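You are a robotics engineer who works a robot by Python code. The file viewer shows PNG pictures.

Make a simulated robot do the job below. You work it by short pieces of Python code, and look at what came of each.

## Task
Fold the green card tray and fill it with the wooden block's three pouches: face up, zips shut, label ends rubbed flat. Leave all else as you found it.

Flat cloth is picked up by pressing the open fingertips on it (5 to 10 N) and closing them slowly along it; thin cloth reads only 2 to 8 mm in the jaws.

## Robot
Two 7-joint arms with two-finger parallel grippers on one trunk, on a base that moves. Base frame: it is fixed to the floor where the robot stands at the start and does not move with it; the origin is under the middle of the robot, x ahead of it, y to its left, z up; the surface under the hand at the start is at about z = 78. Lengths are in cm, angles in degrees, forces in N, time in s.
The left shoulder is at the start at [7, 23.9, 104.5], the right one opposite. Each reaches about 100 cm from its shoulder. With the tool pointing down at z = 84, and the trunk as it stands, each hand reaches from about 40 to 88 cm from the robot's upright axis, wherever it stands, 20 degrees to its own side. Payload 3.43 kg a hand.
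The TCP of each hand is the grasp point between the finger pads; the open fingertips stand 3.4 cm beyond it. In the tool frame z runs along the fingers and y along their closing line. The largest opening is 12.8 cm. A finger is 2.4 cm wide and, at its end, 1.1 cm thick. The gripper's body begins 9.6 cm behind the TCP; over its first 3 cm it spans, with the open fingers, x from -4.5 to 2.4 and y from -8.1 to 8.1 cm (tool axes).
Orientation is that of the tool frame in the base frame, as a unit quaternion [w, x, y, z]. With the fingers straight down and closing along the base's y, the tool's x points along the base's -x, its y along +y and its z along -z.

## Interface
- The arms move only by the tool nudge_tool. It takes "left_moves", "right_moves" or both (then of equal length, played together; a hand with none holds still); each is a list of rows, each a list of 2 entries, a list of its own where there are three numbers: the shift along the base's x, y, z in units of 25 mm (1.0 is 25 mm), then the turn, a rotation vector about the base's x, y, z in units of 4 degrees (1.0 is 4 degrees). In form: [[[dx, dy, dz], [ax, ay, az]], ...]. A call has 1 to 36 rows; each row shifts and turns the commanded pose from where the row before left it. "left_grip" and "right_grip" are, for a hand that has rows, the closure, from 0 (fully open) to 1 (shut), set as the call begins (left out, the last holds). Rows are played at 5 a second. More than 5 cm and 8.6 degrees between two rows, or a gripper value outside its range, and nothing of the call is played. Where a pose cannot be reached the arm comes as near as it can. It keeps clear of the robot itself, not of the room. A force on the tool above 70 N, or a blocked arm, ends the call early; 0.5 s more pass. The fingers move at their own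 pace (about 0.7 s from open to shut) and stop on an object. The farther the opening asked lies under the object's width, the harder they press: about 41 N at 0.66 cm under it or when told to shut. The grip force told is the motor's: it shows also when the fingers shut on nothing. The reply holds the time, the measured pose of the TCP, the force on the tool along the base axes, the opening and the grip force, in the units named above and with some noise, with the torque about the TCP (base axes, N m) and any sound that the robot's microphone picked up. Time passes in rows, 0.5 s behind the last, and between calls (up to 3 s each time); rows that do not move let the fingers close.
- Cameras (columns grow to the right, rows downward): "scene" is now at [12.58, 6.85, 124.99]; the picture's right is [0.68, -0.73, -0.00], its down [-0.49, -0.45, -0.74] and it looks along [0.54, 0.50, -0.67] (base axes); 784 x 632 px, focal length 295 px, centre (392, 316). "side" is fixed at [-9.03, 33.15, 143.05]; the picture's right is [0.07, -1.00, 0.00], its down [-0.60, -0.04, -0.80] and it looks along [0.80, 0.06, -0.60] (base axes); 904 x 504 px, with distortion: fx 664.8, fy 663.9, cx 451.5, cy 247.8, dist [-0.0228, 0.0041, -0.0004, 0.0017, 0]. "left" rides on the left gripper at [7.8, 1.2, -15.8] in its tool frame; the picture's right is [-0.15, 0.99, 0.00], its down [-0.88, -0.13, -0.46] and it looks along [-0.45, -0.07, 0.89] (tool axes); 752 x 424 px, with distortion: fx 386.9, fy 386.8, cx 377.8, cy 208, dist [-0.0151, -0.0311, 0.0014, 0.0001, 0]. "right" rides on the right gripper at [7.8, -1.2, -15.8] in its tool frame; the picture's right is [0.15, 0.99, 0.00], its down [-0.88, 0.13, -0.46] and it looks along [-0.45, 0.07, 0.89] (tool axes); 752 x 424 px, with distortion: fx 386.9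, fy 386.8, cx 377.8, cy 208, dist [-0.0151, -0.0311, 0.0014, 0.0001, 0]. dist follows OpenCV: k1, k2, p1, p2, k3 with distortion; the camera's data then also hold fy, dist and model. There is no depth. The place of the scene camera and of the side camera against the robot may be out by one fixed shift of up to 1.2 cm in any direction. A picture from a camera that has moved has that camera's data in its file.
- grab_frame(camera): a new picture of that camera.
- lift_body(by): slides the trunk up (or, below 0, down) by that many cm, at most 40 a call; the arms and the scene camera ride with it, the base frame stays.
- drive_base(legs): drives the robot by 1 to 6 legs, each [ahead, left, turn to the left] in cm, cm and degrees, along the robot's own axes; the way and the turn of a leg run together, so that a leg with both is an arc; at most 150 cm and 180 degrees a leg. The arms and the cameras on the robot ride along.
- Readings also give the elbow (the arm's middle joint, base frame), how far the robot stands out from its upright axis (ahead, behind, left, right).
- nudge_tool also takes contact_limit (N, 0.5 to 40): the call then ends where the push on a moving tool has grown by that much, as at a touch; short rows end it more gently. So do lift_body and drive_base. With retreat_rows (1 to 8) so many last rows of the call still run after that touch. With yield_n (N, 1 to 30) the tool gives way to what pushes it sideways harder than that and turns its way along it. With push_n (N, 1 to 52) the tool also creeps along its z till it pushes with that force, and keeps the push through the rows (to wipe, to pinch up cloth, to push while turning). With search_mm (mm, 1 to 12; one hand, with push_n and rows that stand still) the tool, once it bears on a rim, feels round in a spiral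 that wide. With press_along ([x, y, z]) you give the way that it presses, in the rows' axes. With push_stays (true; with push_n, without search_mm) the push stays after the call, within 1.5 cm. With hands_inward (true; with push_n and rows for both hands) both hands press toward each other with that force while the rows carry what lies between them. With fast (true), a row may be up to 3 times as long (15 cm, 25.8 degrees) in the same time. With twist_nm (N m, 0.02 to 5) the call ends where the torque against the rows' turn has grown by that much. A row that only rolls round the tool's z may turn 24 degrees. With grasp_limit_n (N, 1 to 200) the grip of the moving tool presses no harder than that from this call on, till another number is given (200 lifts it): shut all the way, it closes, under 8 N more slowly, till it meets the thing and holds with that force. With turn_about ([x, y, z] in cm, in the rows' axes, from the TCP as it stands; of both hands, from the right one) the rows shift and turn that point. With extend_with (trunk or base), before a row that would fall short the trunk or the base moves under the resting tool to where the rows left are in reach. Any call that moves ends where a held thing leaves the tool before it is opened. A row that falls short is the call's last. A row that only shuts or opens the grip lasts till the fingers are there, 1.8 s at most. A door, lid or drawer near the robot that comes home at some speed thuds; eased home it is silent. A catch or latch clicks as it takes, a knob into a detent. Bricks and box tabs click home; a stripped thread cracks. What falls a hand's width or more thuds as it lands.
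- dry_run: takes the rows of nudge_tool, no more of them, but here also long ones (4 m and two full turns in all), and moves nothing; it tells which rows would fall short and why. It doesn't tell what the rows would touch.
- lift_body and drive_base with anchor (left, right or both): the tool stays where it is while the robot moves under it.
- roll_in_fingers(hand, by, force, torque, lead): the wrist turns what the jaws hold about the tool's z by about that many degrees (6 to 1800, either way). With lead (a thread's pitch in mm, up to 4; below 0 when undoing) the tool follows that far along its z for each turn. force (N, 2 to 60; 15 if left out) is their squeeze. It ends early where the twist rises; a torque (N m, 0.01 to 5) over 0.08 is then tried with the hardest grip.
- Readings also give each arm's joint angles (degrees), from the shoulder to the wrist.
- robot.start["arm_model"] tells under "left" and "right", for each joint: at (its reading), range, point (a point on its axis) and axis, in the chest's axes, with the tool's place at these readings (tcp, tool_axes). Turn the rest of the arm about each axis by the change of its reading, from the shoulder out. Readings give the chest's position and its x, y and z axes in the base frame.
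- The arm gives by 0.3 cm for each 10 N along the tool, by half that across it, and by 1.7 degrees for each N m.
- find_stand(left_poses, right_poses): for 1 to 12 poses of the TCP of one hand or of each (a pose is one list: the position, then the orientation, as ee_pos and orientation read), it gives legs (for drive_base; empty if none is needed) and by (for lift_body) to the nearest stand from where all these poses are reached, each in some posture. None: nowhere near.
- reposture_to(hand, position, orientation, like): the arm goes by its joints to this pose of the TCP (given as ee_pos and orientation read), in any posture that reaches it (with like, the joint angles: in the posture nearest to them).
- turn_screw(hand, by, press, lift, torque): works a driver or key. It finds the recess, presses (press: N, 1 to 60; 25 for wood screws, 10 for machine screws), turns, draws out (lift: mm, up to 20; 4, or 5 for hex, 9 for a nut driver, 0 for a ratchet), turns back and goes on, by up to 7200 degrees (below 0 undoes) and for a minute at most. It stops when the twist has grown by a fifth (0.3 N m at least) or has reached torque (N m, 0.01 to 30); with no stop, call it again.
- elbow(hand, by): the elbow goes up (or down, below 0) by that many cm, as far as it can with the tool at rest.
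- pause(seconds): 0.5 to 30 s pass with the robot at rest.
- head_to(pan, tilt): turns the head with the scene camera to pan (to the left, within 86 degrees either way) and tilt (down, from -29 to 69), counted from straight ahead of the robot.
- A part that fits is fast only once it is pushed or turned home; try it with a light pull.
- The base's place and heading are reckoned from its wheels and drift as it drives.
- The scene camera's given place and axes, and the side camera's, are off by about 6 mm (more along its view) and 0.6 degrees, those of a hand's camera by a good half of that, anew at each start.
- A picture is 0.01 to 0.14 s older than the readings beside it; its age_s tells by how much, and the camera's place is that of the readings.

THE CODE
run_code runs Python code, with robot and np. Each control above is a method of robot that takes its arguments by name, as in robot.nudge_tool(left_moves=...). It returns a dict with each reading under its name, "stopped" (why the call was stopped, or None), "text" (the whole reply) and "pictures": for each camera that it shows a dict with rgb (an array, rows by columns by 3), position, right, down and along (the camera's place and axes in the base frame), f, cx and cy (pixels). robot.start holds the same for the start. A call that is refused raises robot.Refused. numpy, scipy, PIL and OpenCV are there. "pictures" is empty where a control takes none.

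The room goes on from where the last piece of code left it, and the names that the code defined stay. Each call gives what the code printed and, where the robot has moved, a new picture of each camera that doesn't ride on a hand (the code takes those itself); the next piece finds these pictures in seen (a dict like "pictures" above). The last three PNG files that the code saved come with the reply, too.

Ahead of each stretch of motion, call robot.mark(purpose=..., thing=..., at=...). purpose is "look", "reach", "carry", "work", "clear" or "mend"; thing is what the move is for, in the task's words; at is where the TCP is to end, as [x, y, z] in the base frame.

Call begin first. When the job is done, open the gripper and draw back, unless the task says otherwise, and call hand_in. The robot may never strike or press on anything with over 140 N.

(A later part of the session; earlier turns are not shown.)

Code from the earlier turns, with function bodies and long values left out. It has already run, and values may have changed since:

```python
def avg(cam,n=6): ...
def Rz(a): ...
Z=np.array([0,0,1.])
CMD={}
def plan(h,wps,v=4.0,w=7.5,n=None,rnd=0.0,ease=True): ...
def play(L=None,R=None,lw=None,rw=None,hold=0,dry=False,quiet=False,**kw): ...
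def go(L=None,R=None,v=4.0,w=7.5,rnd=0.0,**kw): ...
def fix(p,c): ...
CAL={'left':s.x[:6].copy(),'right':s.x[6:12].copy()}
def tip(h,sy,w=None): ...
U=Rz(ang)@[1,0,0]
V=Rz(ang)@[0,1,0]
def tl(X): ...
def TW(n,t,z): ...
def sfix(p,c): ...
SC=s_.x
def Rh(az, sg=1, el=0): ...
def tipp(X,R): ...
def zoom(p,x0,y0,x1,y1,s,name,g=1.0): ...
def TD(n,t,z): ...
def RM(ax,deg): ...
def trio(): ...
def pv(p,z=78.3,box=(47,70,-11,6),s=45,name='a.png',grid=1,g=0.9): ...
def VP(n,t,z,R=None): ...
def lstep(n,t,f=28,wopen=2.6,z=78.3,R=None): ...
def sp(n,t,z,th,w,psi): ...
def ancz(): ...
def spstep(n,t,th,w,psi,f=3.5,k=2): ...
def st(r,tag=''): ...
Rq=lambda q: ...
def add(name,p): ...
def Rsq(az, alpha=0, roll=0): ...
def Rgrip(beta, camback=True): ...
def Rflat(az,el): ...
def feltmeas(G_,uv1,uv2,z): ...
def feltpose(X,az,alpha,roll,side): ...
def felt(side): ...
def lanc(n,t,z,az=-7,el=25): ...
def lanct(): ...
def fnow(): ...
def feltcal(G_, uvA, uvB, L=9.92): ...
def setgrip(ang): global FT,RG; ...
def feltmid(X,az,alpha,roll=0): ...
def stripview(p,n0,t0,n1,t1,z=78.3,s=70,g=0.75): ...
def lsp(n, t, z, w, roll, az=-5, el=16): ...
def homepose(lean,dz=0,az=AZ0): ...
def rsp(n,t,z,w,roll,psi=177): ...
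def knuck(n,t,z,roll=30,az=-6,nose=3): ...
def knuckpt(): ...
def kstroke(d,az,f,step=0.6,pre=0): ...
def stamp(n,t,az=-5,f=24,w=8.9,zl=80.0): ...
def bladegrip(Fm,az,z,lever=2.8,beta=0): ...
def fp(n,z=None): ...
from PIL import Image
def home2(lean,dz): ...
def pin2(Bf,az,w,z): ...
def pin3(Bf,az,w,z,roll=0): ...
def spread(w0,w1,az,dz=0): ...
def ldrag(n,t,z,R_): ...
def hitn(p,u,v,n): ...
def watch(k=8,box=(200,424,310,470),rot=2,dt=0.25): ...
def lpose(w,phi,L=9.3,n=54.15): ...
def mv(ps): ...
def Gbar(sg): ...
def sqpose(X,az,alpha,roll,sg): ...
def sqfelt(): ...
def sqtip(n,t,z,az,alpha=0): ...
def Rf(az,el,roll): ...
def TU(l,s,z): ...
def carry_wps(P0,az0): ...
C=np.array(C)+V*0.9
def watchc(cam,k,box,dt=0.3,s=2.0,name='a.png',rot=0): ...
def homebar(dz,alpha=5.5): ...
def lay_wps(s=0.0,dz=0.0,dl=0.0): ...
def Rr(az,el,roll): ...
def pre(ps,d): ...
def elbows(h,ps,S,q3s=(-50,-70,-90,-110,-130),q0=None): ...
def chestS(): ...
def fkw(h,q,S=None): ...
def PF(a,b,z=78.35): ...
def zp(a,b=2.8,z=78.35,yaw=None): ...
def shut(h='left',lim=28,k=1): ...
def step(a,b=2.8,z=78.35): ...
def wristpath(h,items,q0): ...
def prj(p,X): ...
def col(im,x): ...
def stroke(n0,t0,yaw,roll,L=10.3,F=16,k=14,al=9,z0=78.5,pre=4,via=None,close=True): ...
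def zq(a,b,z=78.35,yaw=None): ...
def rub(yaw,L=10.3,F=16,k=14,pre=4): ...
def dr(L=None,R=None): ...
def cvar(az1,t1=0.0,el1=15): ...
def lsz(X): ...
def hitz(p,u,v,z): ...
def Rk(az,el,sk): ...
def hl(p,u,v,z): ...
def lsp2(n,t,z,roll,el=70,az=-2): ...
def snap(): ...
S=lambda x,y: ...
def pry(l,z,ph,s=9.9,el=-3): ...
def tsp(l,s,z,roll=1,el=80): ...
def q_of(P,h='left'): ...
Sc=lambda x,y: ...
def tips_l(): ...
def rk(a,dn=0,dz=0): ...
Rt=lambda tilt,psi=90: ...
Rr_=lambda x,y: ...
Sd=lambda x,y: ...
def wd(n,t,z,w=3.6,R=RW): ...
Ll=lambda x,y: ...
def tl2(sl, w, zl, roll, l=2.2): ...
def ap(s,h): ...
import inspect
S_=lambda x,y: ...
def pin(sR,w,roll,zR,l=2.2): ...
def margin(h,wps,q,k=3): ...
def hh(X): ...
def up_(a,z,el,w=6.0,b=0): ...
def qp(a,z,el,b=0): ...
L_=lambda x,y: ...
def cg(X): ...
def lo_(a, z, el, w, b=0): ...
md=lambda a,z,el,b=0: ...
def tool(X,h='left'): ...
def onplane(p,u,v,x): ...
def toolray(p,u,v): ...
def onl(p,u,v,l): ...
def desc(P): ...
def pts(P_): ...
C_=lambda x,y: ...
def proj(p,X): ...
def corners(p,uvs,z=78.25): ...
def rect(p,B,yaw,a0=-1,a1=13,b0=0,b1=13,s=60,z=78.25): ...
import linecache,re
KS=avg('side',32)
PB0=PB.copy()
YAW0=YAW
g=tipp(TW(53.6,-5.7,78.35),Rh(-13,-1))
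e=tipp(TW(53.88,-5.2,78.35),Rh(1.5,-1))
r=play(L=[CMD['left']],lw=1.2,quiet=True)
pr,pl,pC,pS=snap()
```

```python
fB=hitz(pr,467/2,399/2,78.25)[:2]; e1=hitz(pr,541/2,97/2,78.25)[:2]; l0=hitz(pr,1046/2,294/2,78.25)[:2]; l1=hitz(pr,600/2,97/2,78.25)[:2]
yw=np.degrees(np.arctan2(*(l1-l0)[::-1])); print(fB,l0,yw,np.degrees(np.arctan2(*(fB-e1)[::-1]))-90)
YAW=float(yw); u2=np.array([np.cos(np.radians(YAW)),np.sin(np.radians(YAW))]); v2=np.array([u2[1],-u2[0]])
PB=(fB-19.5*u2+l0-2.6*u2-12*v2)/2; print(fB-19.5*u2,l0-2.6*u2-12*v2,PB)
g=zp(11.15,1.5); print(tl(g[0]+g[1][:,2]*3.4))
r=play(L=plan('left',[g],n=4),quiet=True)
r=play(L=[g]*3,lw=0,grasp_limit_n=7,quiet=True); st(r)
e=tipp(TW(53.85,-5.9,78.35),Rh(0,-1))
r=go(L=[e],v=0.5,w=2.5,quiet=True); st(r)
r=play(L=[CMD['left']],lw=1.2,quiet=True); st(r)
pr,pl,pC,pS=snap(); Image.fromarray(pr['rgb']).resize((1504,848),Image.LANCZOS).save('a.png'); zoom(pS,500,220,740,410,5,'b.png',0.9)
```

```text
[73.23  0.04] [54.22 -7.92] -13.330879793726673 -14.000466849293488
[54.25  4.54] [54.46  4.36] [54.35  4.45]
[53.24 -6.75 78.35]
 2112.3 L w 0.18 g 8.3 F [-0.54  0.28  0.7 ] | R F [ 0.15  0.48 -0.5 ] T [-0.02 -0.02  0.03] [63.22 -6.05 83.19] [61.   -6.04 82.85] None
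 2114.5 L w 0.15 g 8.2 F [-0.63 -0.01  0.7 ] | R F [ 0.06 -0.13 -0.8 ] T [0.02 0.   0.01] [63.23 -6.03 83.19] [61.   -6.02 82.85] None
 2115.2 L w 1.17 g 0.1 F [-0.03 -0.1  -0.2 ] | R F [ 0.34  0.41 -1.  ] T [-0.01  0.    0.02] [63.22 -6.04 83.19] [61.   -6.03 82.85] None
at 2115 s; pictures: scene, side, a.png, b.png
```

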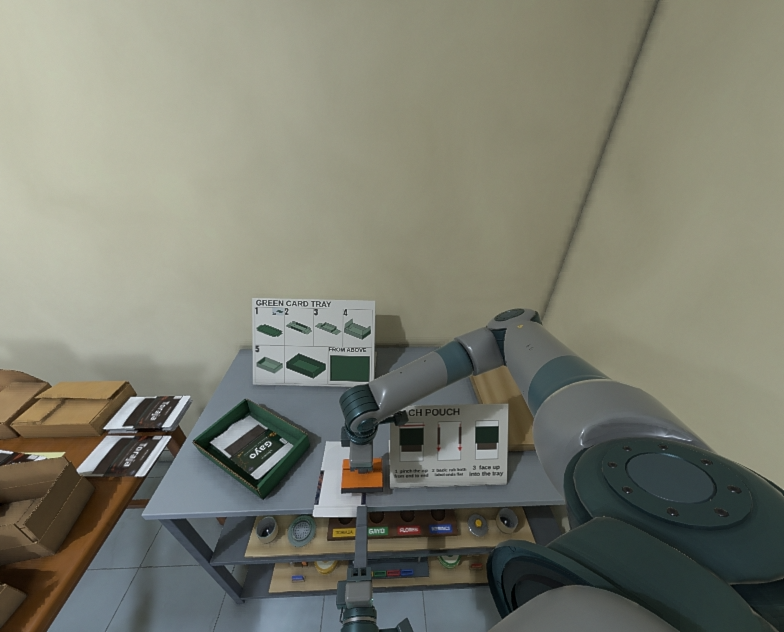

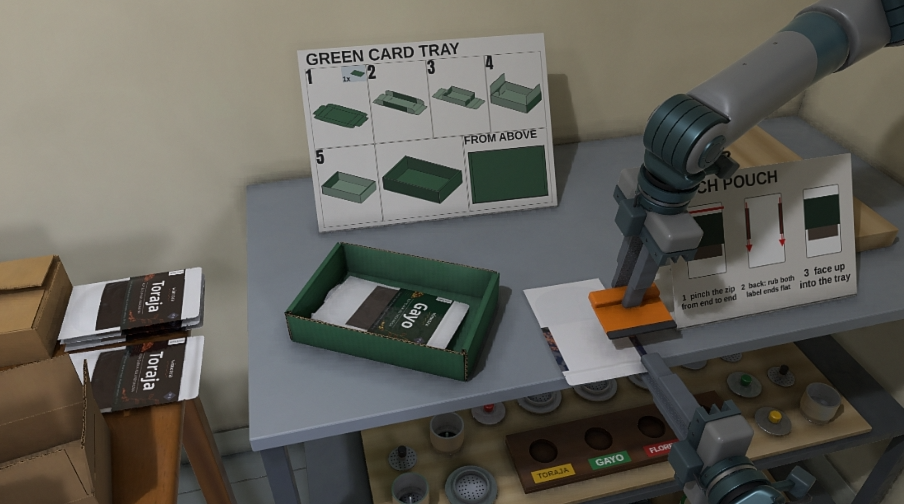

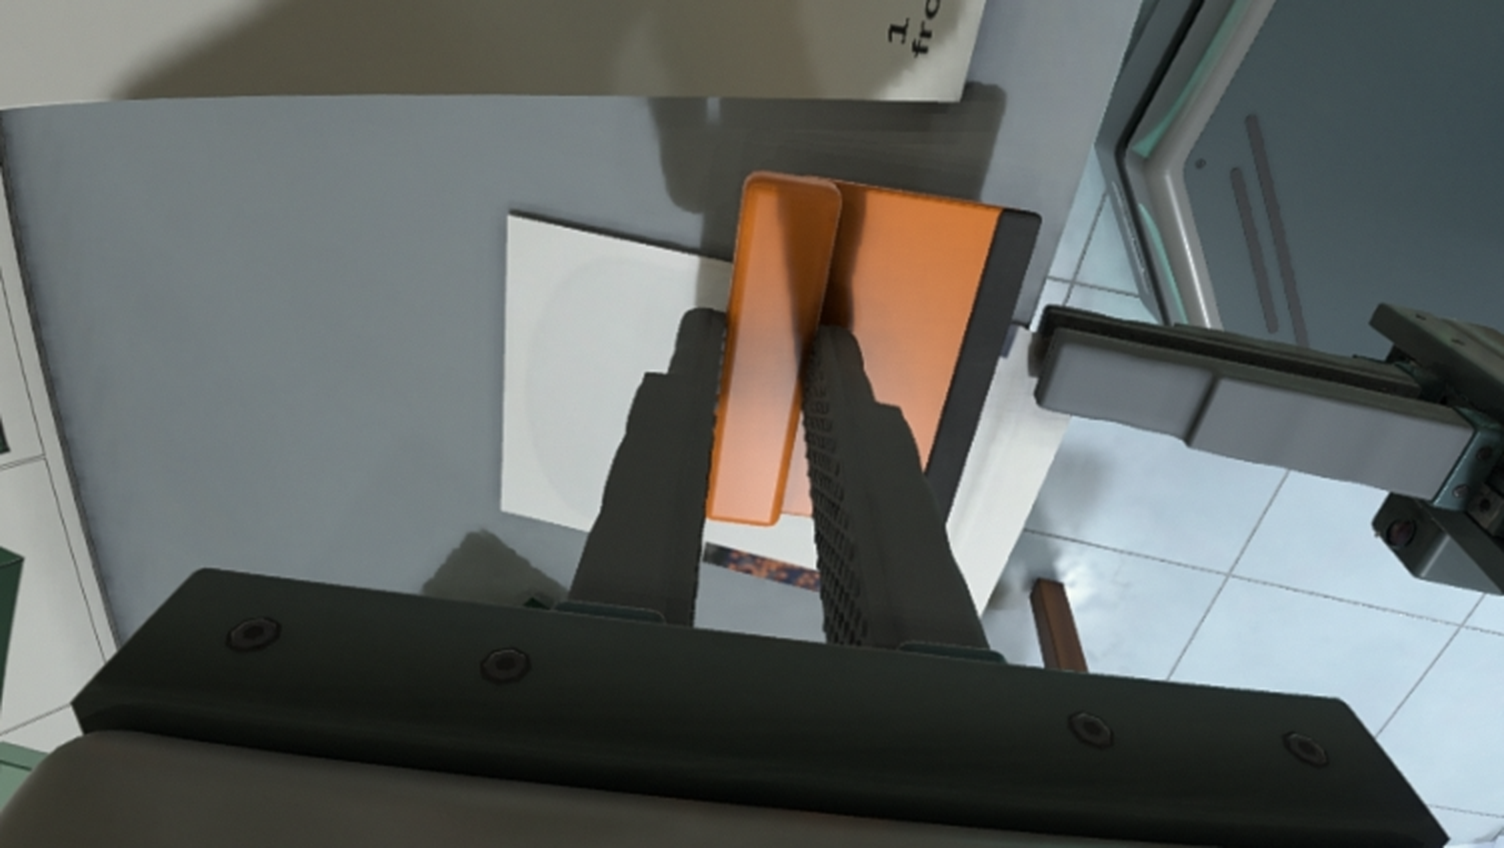

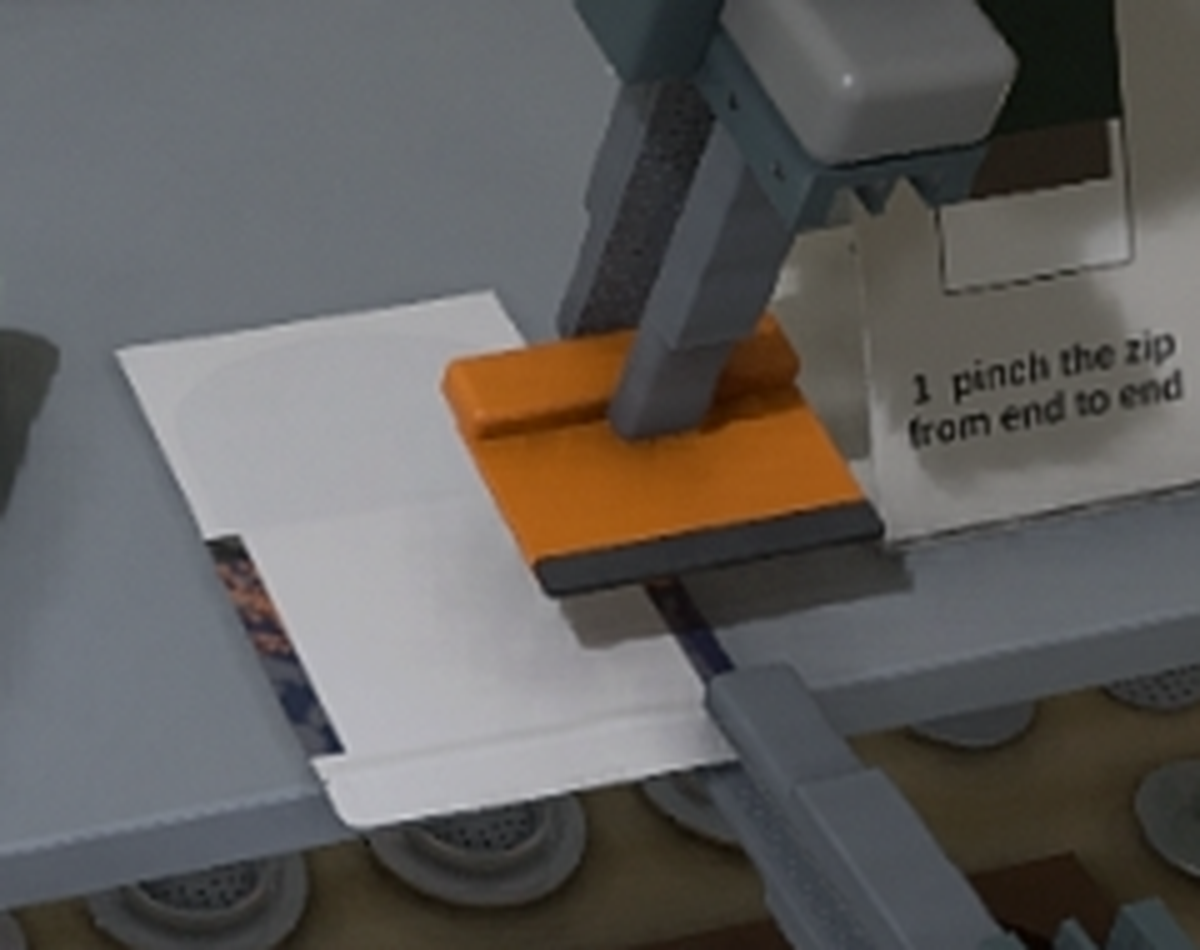

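```python
fA=hitz(pr,509/2,213/2,78.25)[:2]; fB=hitz(pr,500/2,510/2,78.25)[:2]; l0=hitz(pr,1013/2,325/2,78.25)[:2]
YAW=float(np.degrees(np.arctan2(*(fA-l0)[::-1]))); u2=np.array([np.cos(np.radians(YAW)),np.sin(np.radians(YAW))]); v2=np.array([u2[1],-u2[0]])
PB=fA-19.5*u2-12*v2; print(fA,fB,l0,YAW,PB,fB-19.5*u2)
print('finger',hitz(pr,1048/2,332/2,80.0),hitz(pr,1038/2,402/2,80.0),tl(tip('left',-1)))
print('felt',hitz(pr,1041/2,217/2,81.5),sqfelt())
KS1=avg('side',24); PB1=PB.copy(); YAW1=YAW
```

```text
[71.51 -7.29] [72.01  4.82] [54.89 -6.76] -1.845292580532048 [52.41  5.33] [52.52  5.45]
finger [54.27 -7.33 80.  ] [53.87 -5.11 80.  ] [53.75 -5.84 78.86]
felt [ 55.79 -10.77  81.5 ] (array([56.03, -1.05, 81.56]), array([56.03, -5.99, 81.43]), array([ 56.03, -10.94,  81.3 ]))
at 2115 s; pictures: none, as the robot has not moved
```

```python
r=stroke(54.5,-6.05,-1.8,-1.2,L=10.0,F=25,k=7,pre=5)
pS=avg('side',24); pr=fix(avg('right',8),CAL['right']); KS2=pS; KR2=pr
Image.fromarray(pr['rgb']).resize((1504,848),Image.LANCZOS).save('a.png')
Image.fromarray(np.hstack([rect(KS,PB0+[.3,.55],YAW0,s=50),rect(pS,PB+[.3,.55],YAW,s=50)])).save('b.png')
```

```text
at 2116.1 L w 1.17 g 0.1 F [-0.37 -0.51 -1.  ] | R F [ 0.13 -0.25 -0.8 ] T [-0.04  0.02  0.03] [61.75 -6.2  80.07] [59.53 -6.13 79.72] None
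(array([54.7 , -1.01, 78.44]), array([54.57, -5.96, 78.29]), array([ 54.44, -10.9 ,  78.14]))
hold 2117.2 L w 0.16 g 15.2 F [-0.09 -0.6  -0.4 ] | R F [0.91 0.23 0.4 ] T [-0.01 -0.02  0.  ] [61.74 -6.22 80.05] [59.52 -6.15 79.71] None
rub 2120.4 L w 0.18 g 14.1 F [0.09 0.6  0.6 ] | R F [-4.15  0.49 24.1 ] T [ 0.04  1.5  -0.02] [71.33 -6.34 79.01] [69.04 -6.26 78.76] None
(array([64.21, -1.11, 77.71]), array([64.05, -6.06, 77.55]), array([ 63.89, -11.  ,  77.39]))
up 2121.6 L w 1.37 g 0.0 F [0.12 0.38 0.3 ] | R F [ 0.41 -0.03 -0.6 ] T [-0.04 -0.01 -0.02] [71.8  -6.61 80.85] [69.52 -6.53 80.49] None
at 2122 s; pictures: scene, side, a.png, b.png
```

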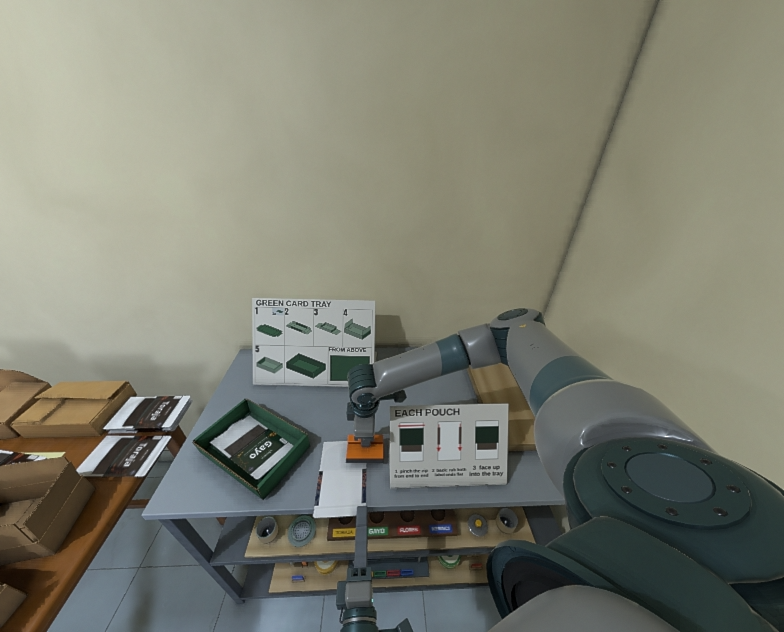

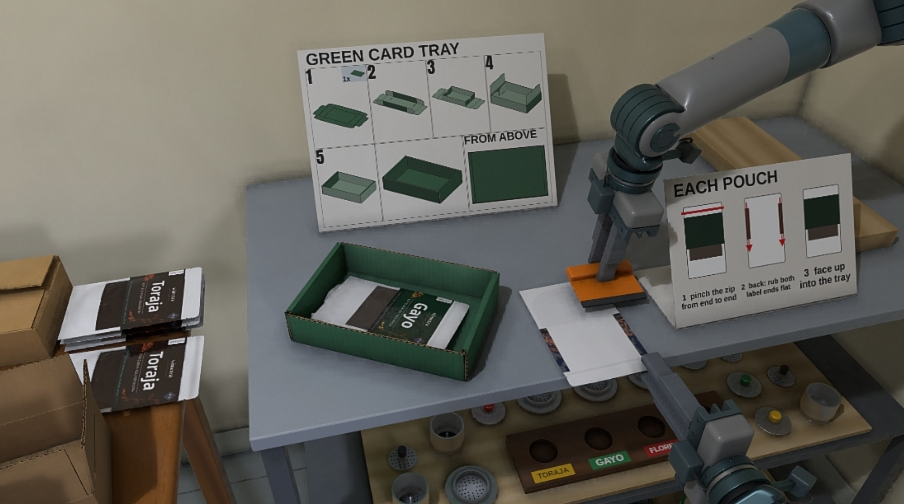

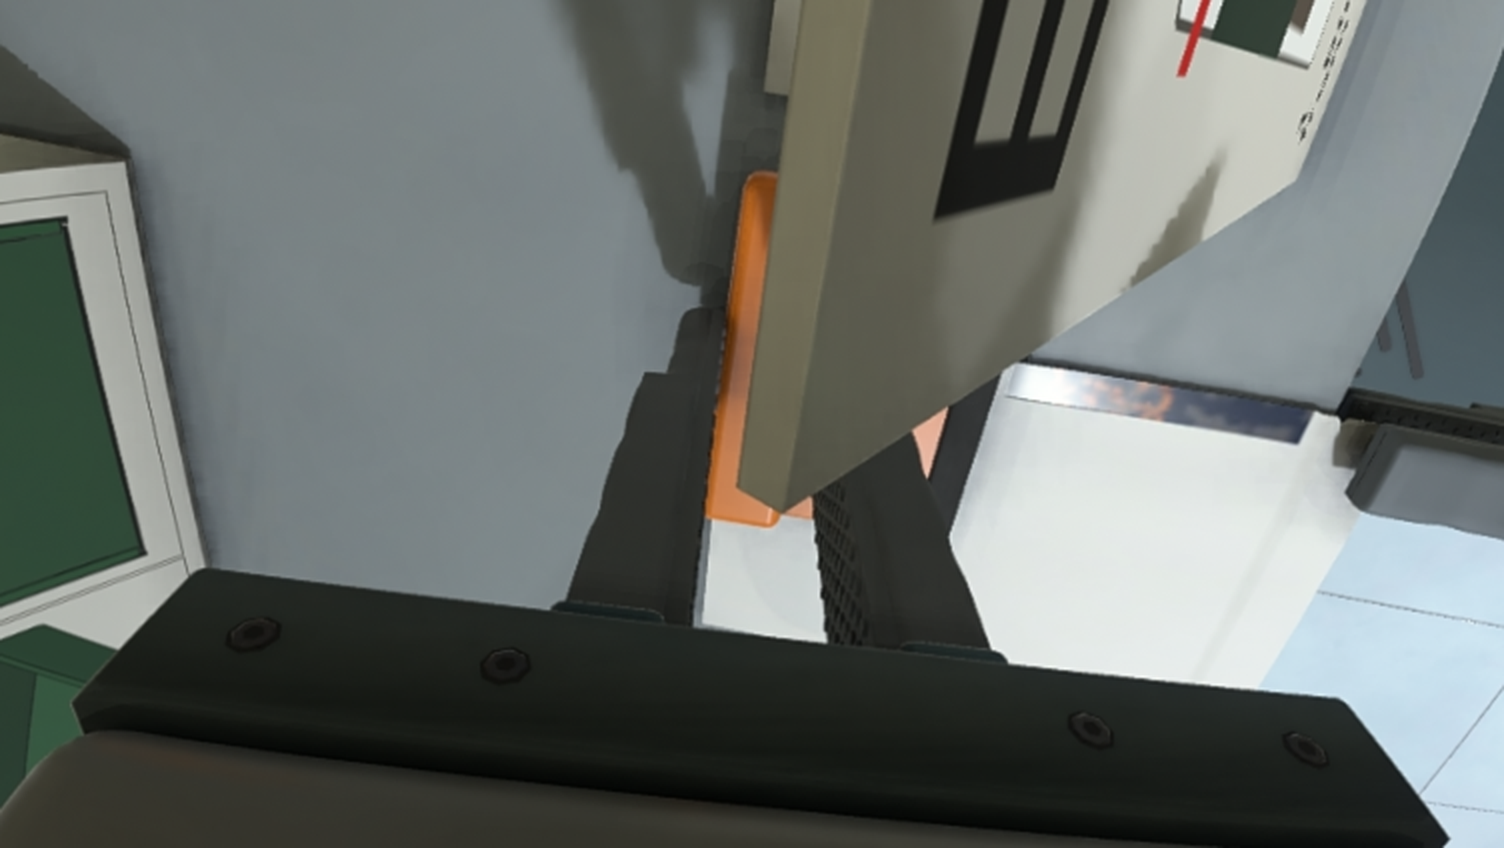

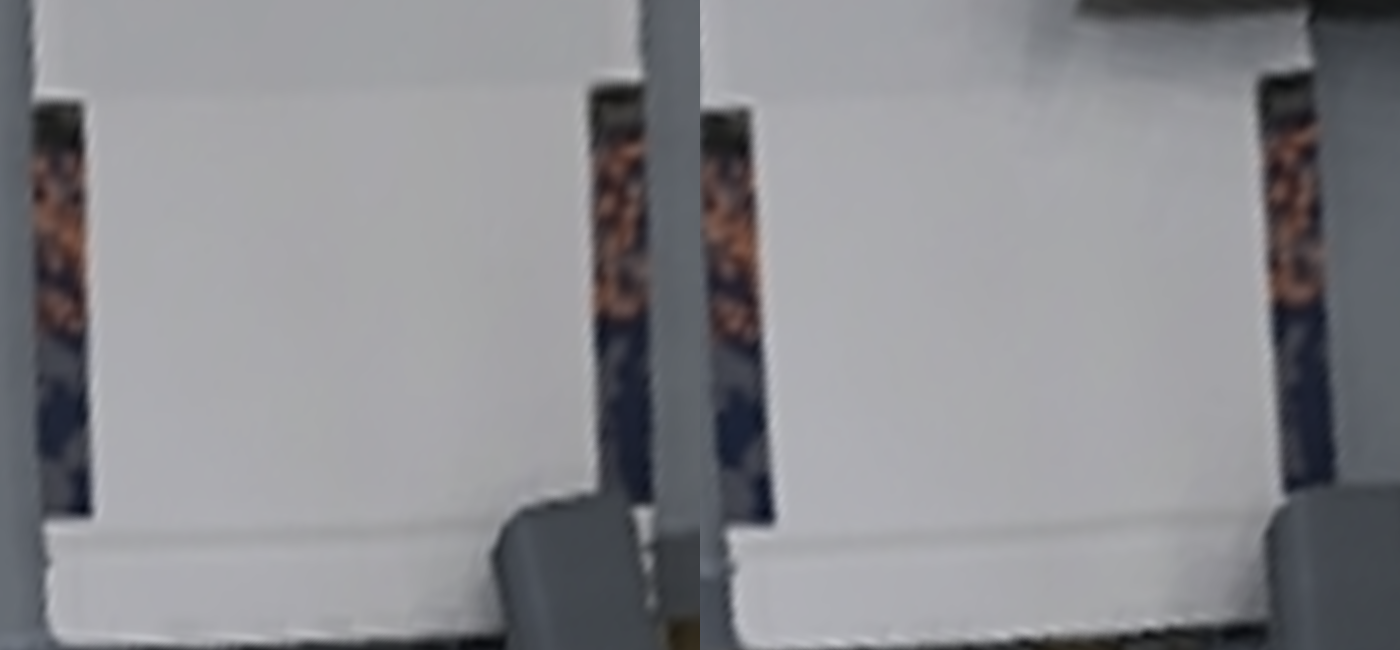

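```python
KR2=fix(avg('right',24),CAL['right'])
zoom(KR2,490,170,680,240,8,'a.png',1.0)
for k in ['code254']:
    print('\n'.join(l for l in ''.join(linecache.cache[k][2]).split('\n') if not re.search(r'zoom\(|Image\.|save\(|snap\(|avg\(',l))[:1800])
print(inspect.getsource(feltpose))
```

```text
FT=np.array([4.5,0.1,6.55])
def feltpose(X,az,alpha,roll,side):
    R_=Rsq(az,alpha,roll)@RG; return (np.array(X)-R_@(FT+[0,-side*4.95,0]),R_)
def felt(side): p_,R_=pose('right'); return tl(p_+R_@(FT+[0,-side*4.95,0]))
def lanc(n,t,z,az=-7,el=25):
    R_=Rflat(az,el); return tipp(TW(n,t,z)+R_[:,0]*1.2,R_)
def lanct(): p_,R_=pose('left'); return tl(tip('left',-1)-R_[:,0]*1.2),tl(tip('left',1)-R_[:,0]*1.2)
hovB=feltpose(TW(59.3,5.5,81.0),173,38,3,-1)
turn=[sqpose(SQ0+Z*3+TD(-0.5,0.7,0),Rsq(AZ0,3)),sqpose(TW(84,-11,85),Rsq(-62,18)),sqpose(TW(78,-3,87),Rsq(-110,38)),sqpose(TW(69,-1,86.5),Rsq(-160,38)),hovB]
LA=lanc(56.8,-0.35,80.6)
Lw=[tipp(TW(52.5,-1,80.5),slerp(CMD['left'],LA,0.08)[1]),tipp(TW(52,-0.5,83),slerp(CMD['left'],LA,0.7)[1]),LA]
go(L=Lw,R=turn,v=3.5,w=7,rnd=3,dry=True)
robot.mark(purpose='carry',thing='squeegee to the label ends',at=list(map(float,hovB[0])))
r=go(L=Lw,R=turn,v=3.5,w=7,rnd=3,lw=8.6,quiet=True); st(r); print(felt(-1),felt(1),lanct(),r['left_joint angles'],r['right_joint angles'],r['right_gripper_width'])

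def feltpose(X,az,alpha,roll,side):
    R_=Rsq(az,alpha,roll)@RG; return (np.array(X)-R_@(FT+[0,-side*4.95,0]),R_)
at 2122 s; pictures: a.png
```

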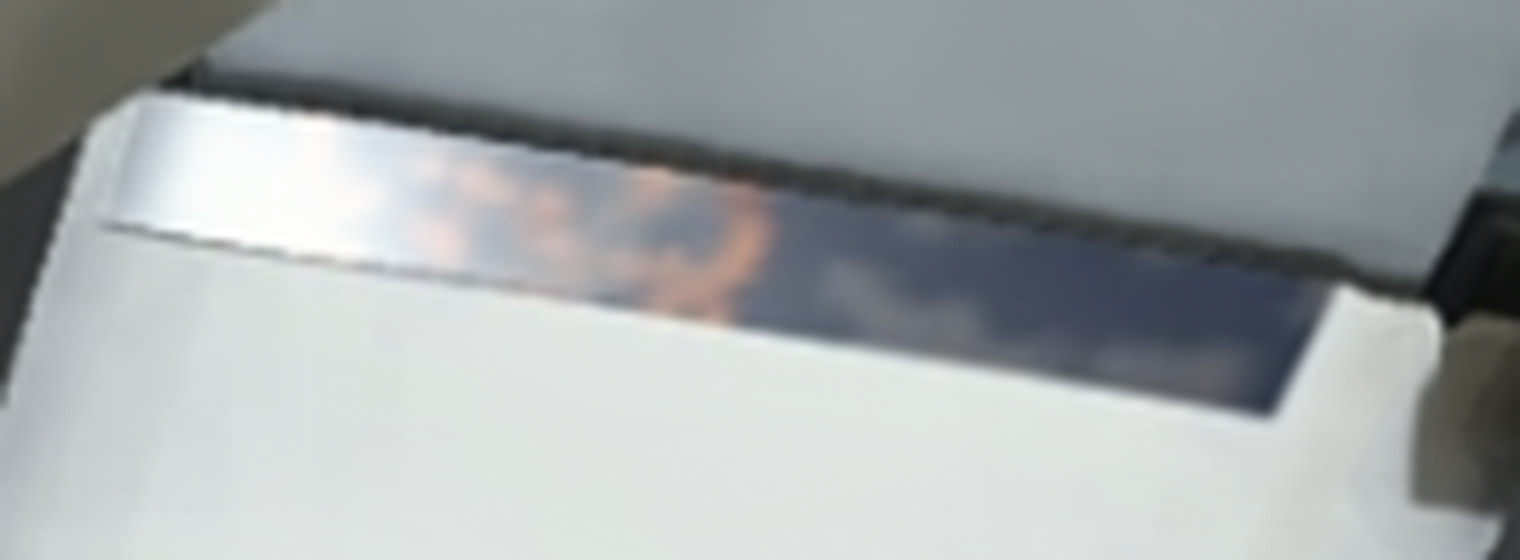

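```python
pC=sfix(avg('scene',6),SC); pS=KS2
zoom(pS,500,260,680,400,6,'a.png',0.9); zoom(pC,300,425,400,530,9,'b.png',0.9)
print(hitz(pr,1313/2,409/2,78.25),hitz(pr,1020/2,363/2,78.25))
```

```text
[55.26 -6.9  78.25] [63.46 -6.77 78.25]
at 2122 s; pictures: a.png, b.png
```

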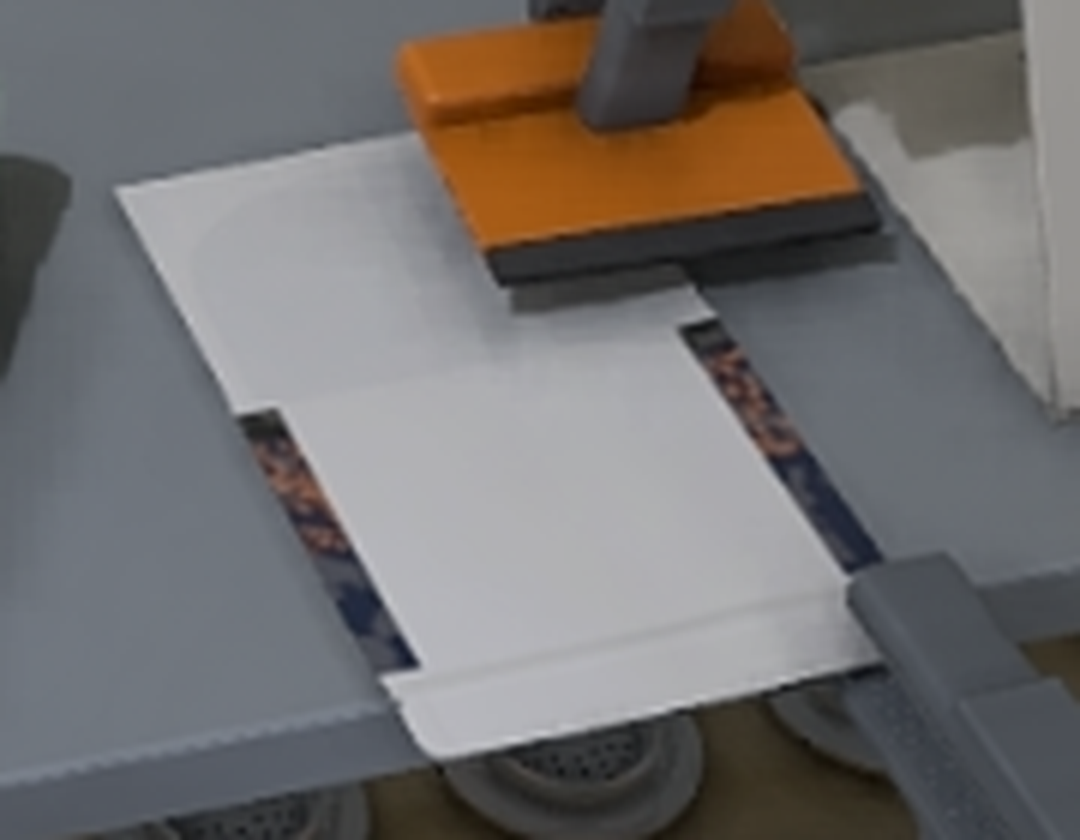

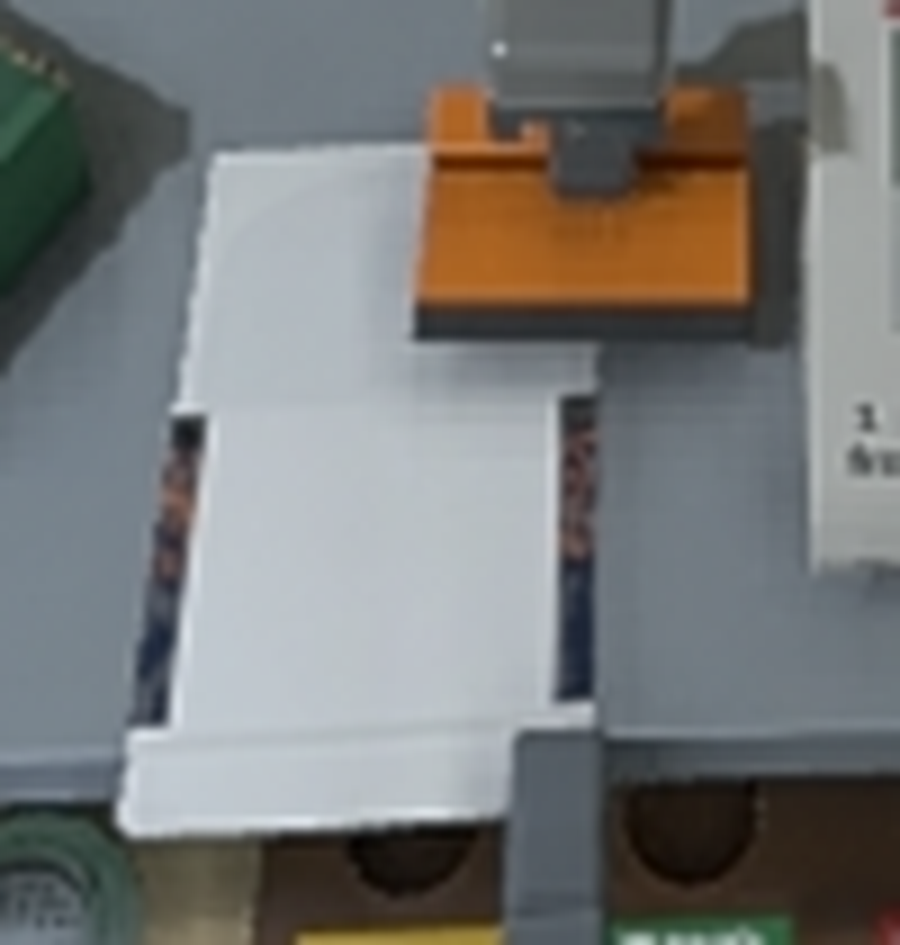

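```python
s0_,s1_=[hitz(pS,500+x/6,260+y/6,78.25)[:2]-[.3,.55] for x,y in [(380,677),(113,188)]]
c0_,c1_=[hitz(pC,300+x/9,425+y/9,78.25)[:2]+[.5,.35] for x,y in [(128,732),(212,154)]]
print(s0_,s1_,c0_,c1_)
l0=(s0_+c0_)/2; f_=(s1_+c1_)/2; YAW=float(np.degrees(np.arctan2(*(f_-l0)[::-1]))); u2=np.array([np.cos(np.radians(YAW)),np.sin(np.radians(YAW))]); PB=l0-2.6*u2; print(PB,YAW)
g=zp(0.85,min(1.6,53.85-PB[0]))
hv=sqpose(TW(55.6,l0[1]-0.7,80.3),180+YAW,22,0.4,1)
t_=dr(L=[g],R=[hv]); print(t_)
if 'short' not in t_:
    robot.mark(purpose='reach',thing='label end of the pouch',at=hv[0].tolist())
    c=CMD['right']
    r=go(L=[g],R=[(c[0]+Z*1.0+TD(-1,1,0),c[1]),hv],v=2.0,w=4,rnd=0.5,quiet=True); st(r)
    r=stroke(54.6,l0[1]-0.7,YAW,0.4,L=10.0,F=14,k=26,al=22,pre=4)
    pS=avg('side',24); pr=fix(avg('right',8),CAL['right']); KS3=pS; KR3=pr
    Image.fromarray(pr['rgb']).resize((1504,848),Image.LANCZOS).save('a.png')
    Image.fromarray(np.hstack([rect(KS,PB0+[.3,.55],YAW0,s=50),rect(pS,PB+[.3,.55],YAW,s=50)])).save('b.png')
```

```text
[54.77  5.69] [71.47  6.18] [54.91  5.96] [72.21  6.16]
[52.24  5.78] 1.1447484659664737
every row is in reach
 2124.1 L w 1.37 g 0.0 F [-0.42  0.66  0.2 ] | R F [ 0.32 -0.63 -1.2 ] T [-0.01 -0.02 -0.01] [62.7   5.   82.86] [60.59  4.95 81.91] None
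at 2125.0 L w 1.37 g 0.1 F [ 0.04 -0.54  0.  ] | R F [ 0.51 -0.06 12.1 ] T [0.   0.46 0.  ] [61.45  5.17 81.2 ] [59.34  5.12 80.28] None
(array([54.83,  9.95, 77.59]), array([54.94,  5.  , 77.62]), array([55.05,  0.05, 77.65]))
hold 2126.8 L w 0.19 g 12.9 F [-0.12 -0.38 -4.1 ] | R F [-0.57  0.18 12.2 ] T [-0.    0.61  0.01] [61.39  5.18 81.18] [59.25  5.12 80.26] None
rub 2133.6 L w 0.18 g 12.4 F [ 2.73 -0.67  0.3 ] | R F [-4.91  0.42 10.6 ] T [-0.05  0.85  0.  ] [70.96  5.3  81.15] [68.83  5.24 80.27] None
(array([64.28, 10.07, 77.63]), array([64.38,  5.12, 77.71]), array([64.48,  0.17, 77.79]))
up 2135.6 L w 1.38 g 0.0 F [-0.44 -0.07 -0.8 ] | R F [ 0.22  0.35 -1.2 ] T [-0.02  0.02 -0.02] [71.48  5.09 83.26] [69.4   5.04 82.32] None
at 2136 s; pictures: scene, side, a.png, b.png
```

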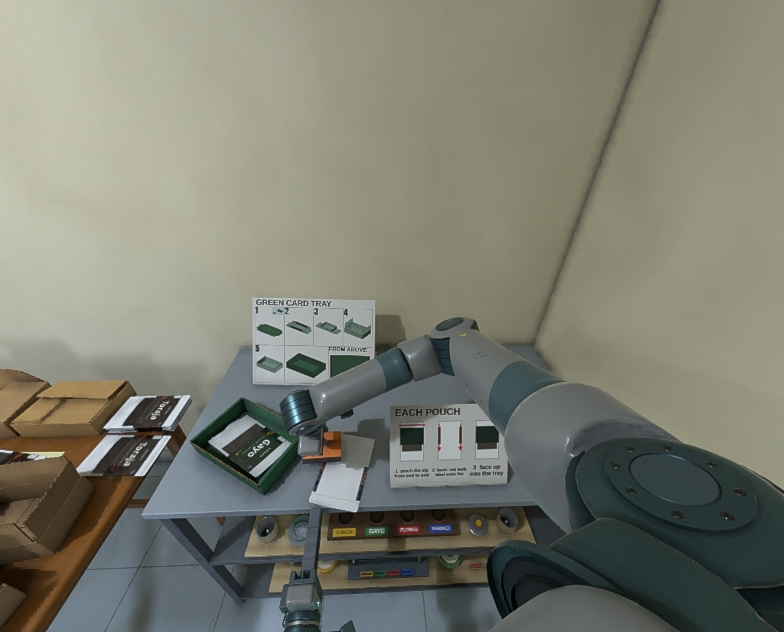

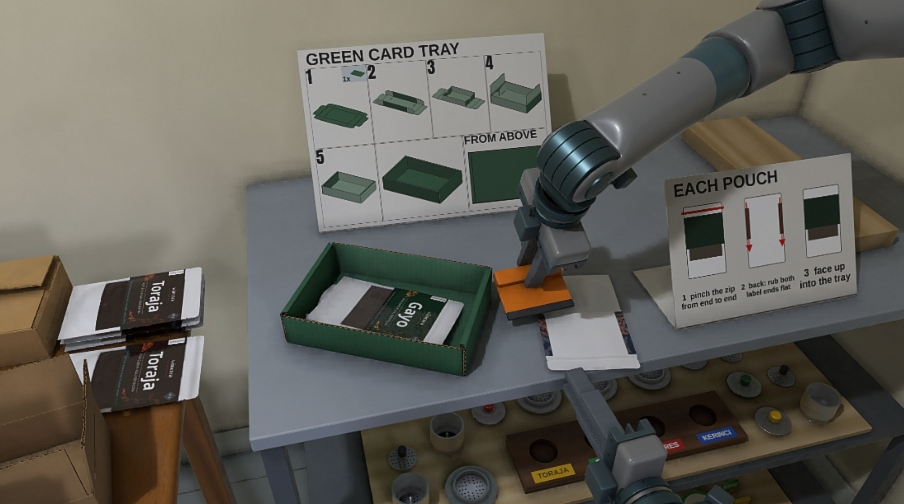

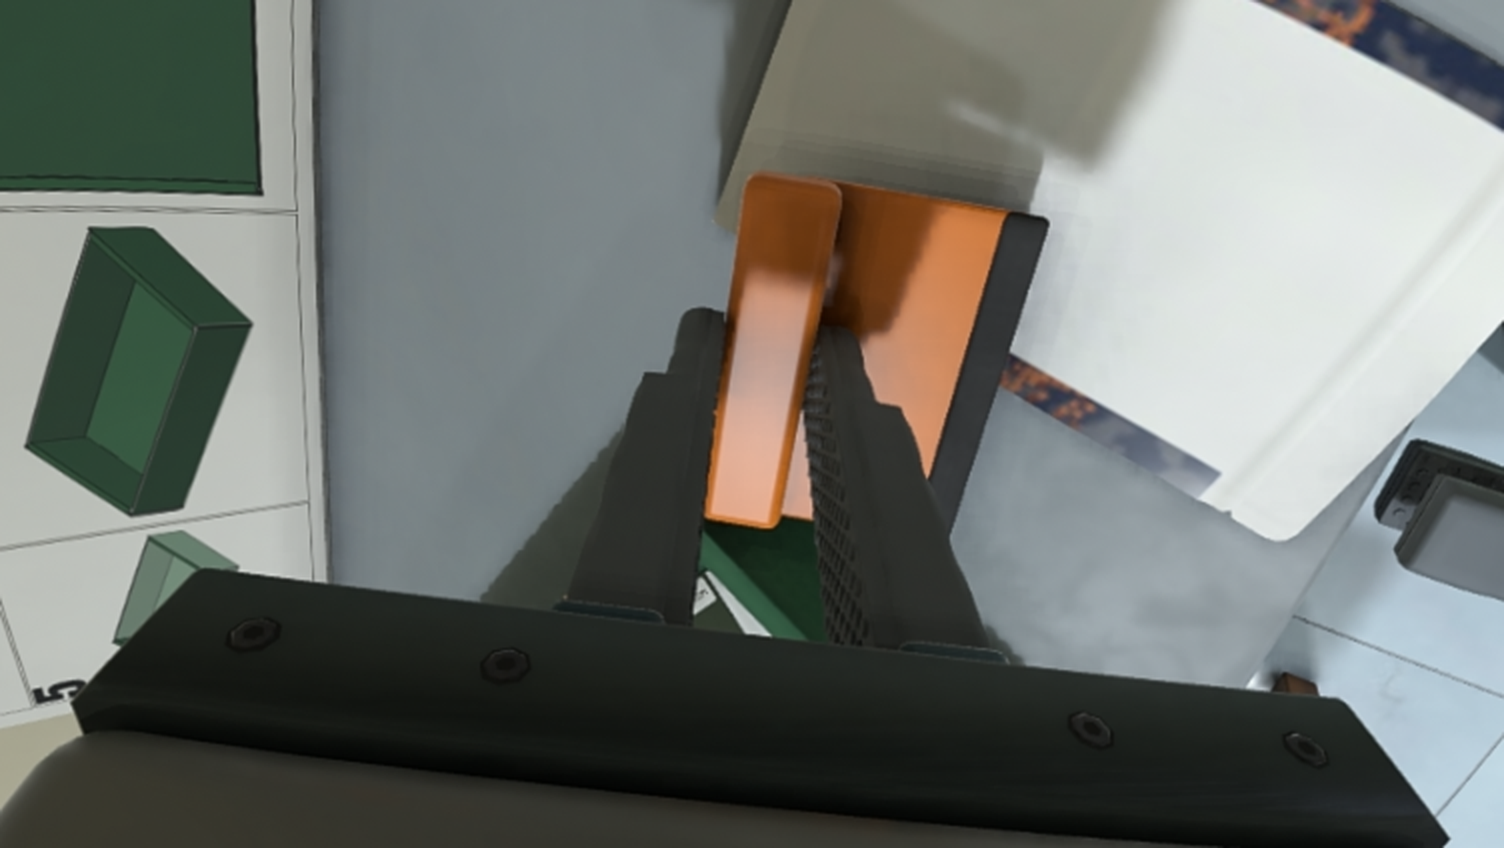

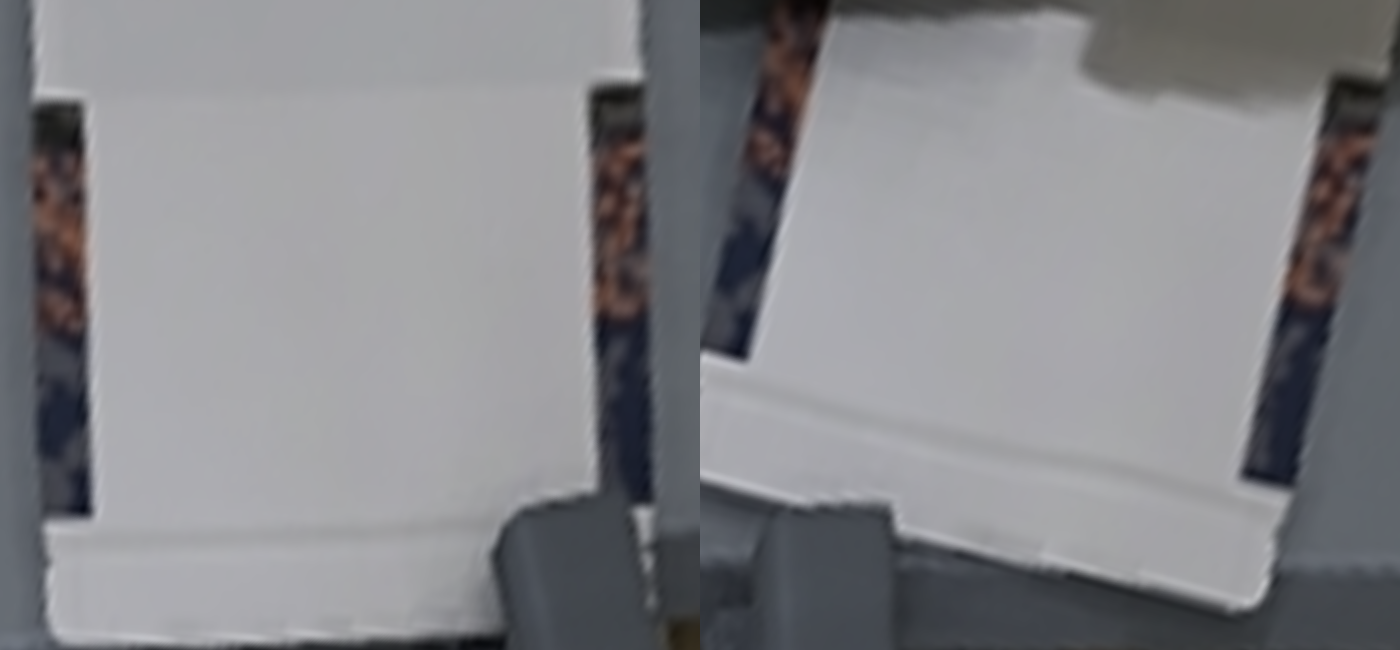

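```python
l0=hitz(pr,1200/2,494/2,78.25)[:2]; fB=hitz(pr,716/2,215/2,78.25)[:2]
YAW=float(np.degrees(np.arctan2(*(fB-l0)[::-1]))); u2=np.array([np.cos(np.radians(YAW)),np.sin(np.radians(YAW))]); PB=l0-2.6*u2
print(l0,fB,np.linalg.norm(fB-l0),YAW,PB,'A',tl(PF(12,0)),tl(PF(10.3,0)))
print('side A',hitz(pS,641,368,78.25)-[.3,.55,0],'B',hitz(pS,547,370,78.25)-[.3,.55,0])
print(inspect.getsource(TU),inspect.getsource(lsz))
Image.fromarray(np.hstack([KS['rgb'][225:395,270:515],KS3['rgb'][225:395,270:515]])).resize((1960,680),Image.LANCZOS).save('a.png')
```

```text
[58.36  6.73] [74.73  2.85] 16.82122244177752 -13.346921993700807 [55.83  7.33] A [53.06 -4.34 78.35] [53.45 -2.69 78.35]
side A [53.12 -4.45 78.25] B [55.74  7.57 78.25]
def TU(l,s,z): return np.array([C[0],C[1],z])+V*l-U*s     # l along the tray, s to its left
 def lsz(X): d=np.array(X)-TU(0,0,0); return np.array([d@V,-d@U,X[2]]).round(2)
at 2136 s; pictures: a.png
```

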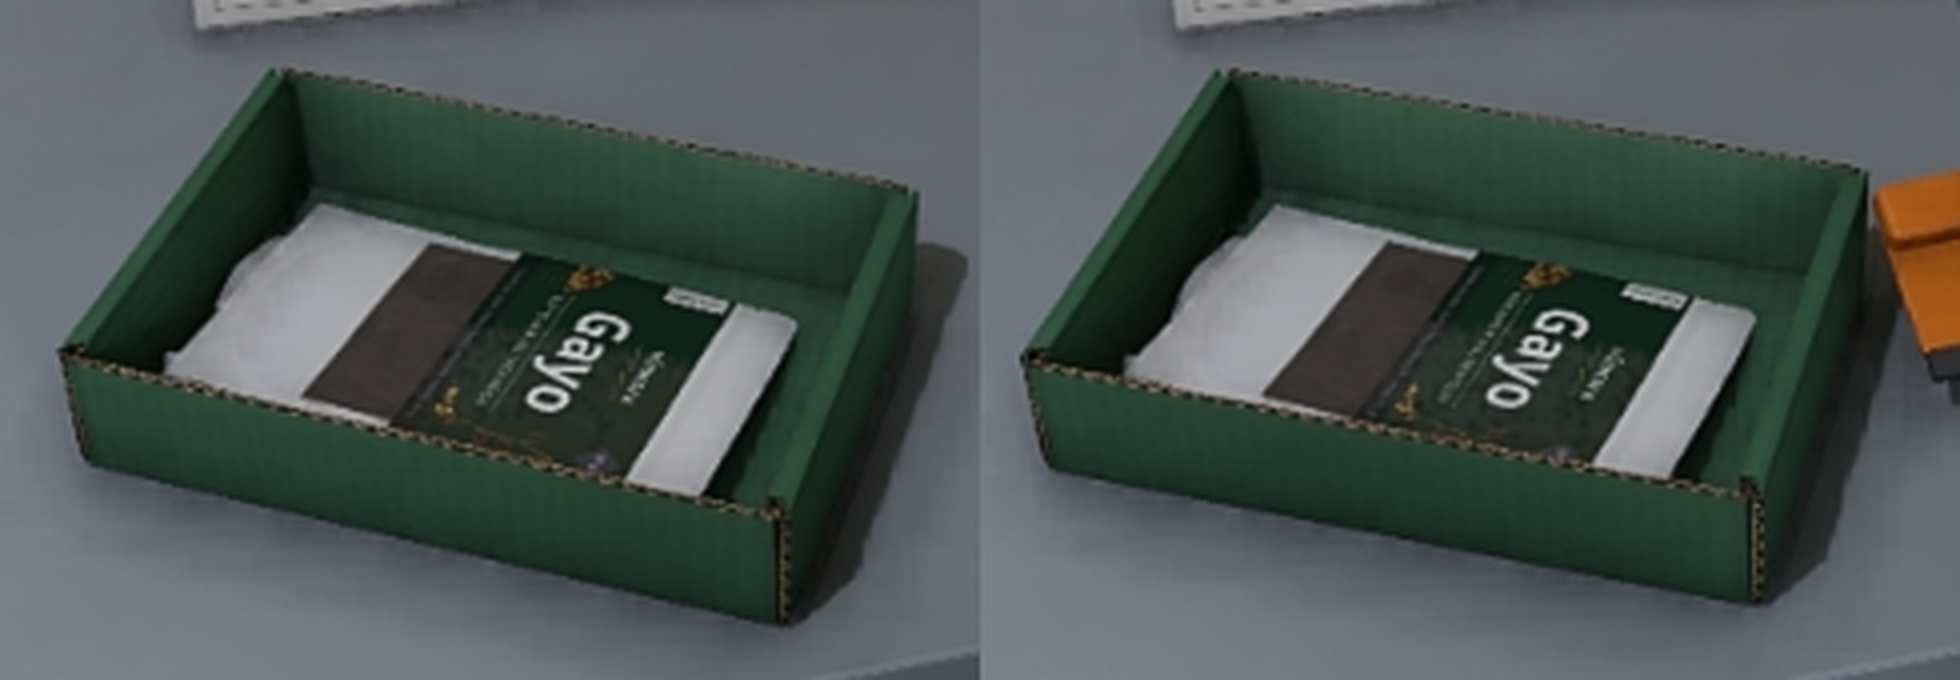

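```python
bef=np.array([hitz(KS,270+x/4,225+y/4,83.6)[:2] for x,y in [(285,70),(915,190),(778,508),(65,350)]])
aft=np.array([hitz(KS3,270+x/4,225+y/4,83.6)[:2] for x,y in [(250,71),(887,172),(772,487),(48,357)]])
a_=bef-bef.mean(0); b_=aft-aft.mean(0); dth=np.degrees(np.arctan2((a_[:,0]*b_[:,1]-a_[:,1]*b_[:,0]).sum(),(a_*b_).sum())); dsh=aft.mean(0)-bef.mean(0); print(dth,dsh,aft-[.3,.55])
C_old,V_old,U_old=np.array(C).copy(),V.copy(),U.copy()
C=np.array(C,float).copy(); C[:2]=C[:2]+TD(dsh[0],dsh[1],0)[:2]; V=Rz(dth)@V; U=Rz(dth)@U; TAZ=58.4+dth; print(TAZ,tl(TU(0,0,78)))
g=zp(11.15,0.5); print(tl(g[0]+g[1][:,2]*3.4))
robot.mark(purpose='mend',thing='Kerinci pouch',at=g[0].tolist())
r=go(L=[zp(5,-1.6,yaw=-5),zp(10.8,-1.0),g],v=1.8,w=4,rnd=0.8,quiet=True); st(r)
r=play(L=[g]*3,lw=0,grasp_limit_n=7,quiet=True); st(r)
if r['left_gripper_width']>0.08:
    e=tipp(TW(53.0,-6.15,78.35),Rh(0,-1))
    r=go(L=[e],v=0.5,w=2.5,quiet=True); st(r)
pr,pl,pC,pS=snap(); Image.fromarray(pr['rgb']).resize((1504,848),Image.LANCZOS).save('a.png'); zoom(pS,500,260,680,400,6,'b.png',0.9)
```

```text
2.8458807345217694 [0.54 0.62] [[82.9  32.02]
 [71.42 10.59]
 [57.36 18.49]
 [68.7  40.05]]
61.24588073452177 [71.19 25.64 78.  ]
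[53.74 -3.63 78.35]
 2137.5 L w 1.38 g 0.1 F [ 0.26 -0.5  -0.3 ] | R F [-0.13  0.57 -0.2 ] T [0.02 0.02 0.03] [71.49  5.09 83.24] [69.41  5.03 82.3 ] None
 2139.1 L w 0.17 g 13.7 F [-0.43 -1.02  0.4 ] | R F [-0.41  0.03 -0.9 ] T [ 0.03 -0.02  0.  ] [71.48  5.08 83.24] [69.4   5.03 82.3 ] None
 2141.4 L w 0.17 g 14.2 F [ 1.13  0.58 -0.1 ] | R F [ 0.19 -0.06 -0.6 ] T [0.   0.01 0.02] [71.47  5.11 83.24] [69.39  5.05 82.3 ] None
at 2143 s; pictures: scene, side, a.png, b.png
```

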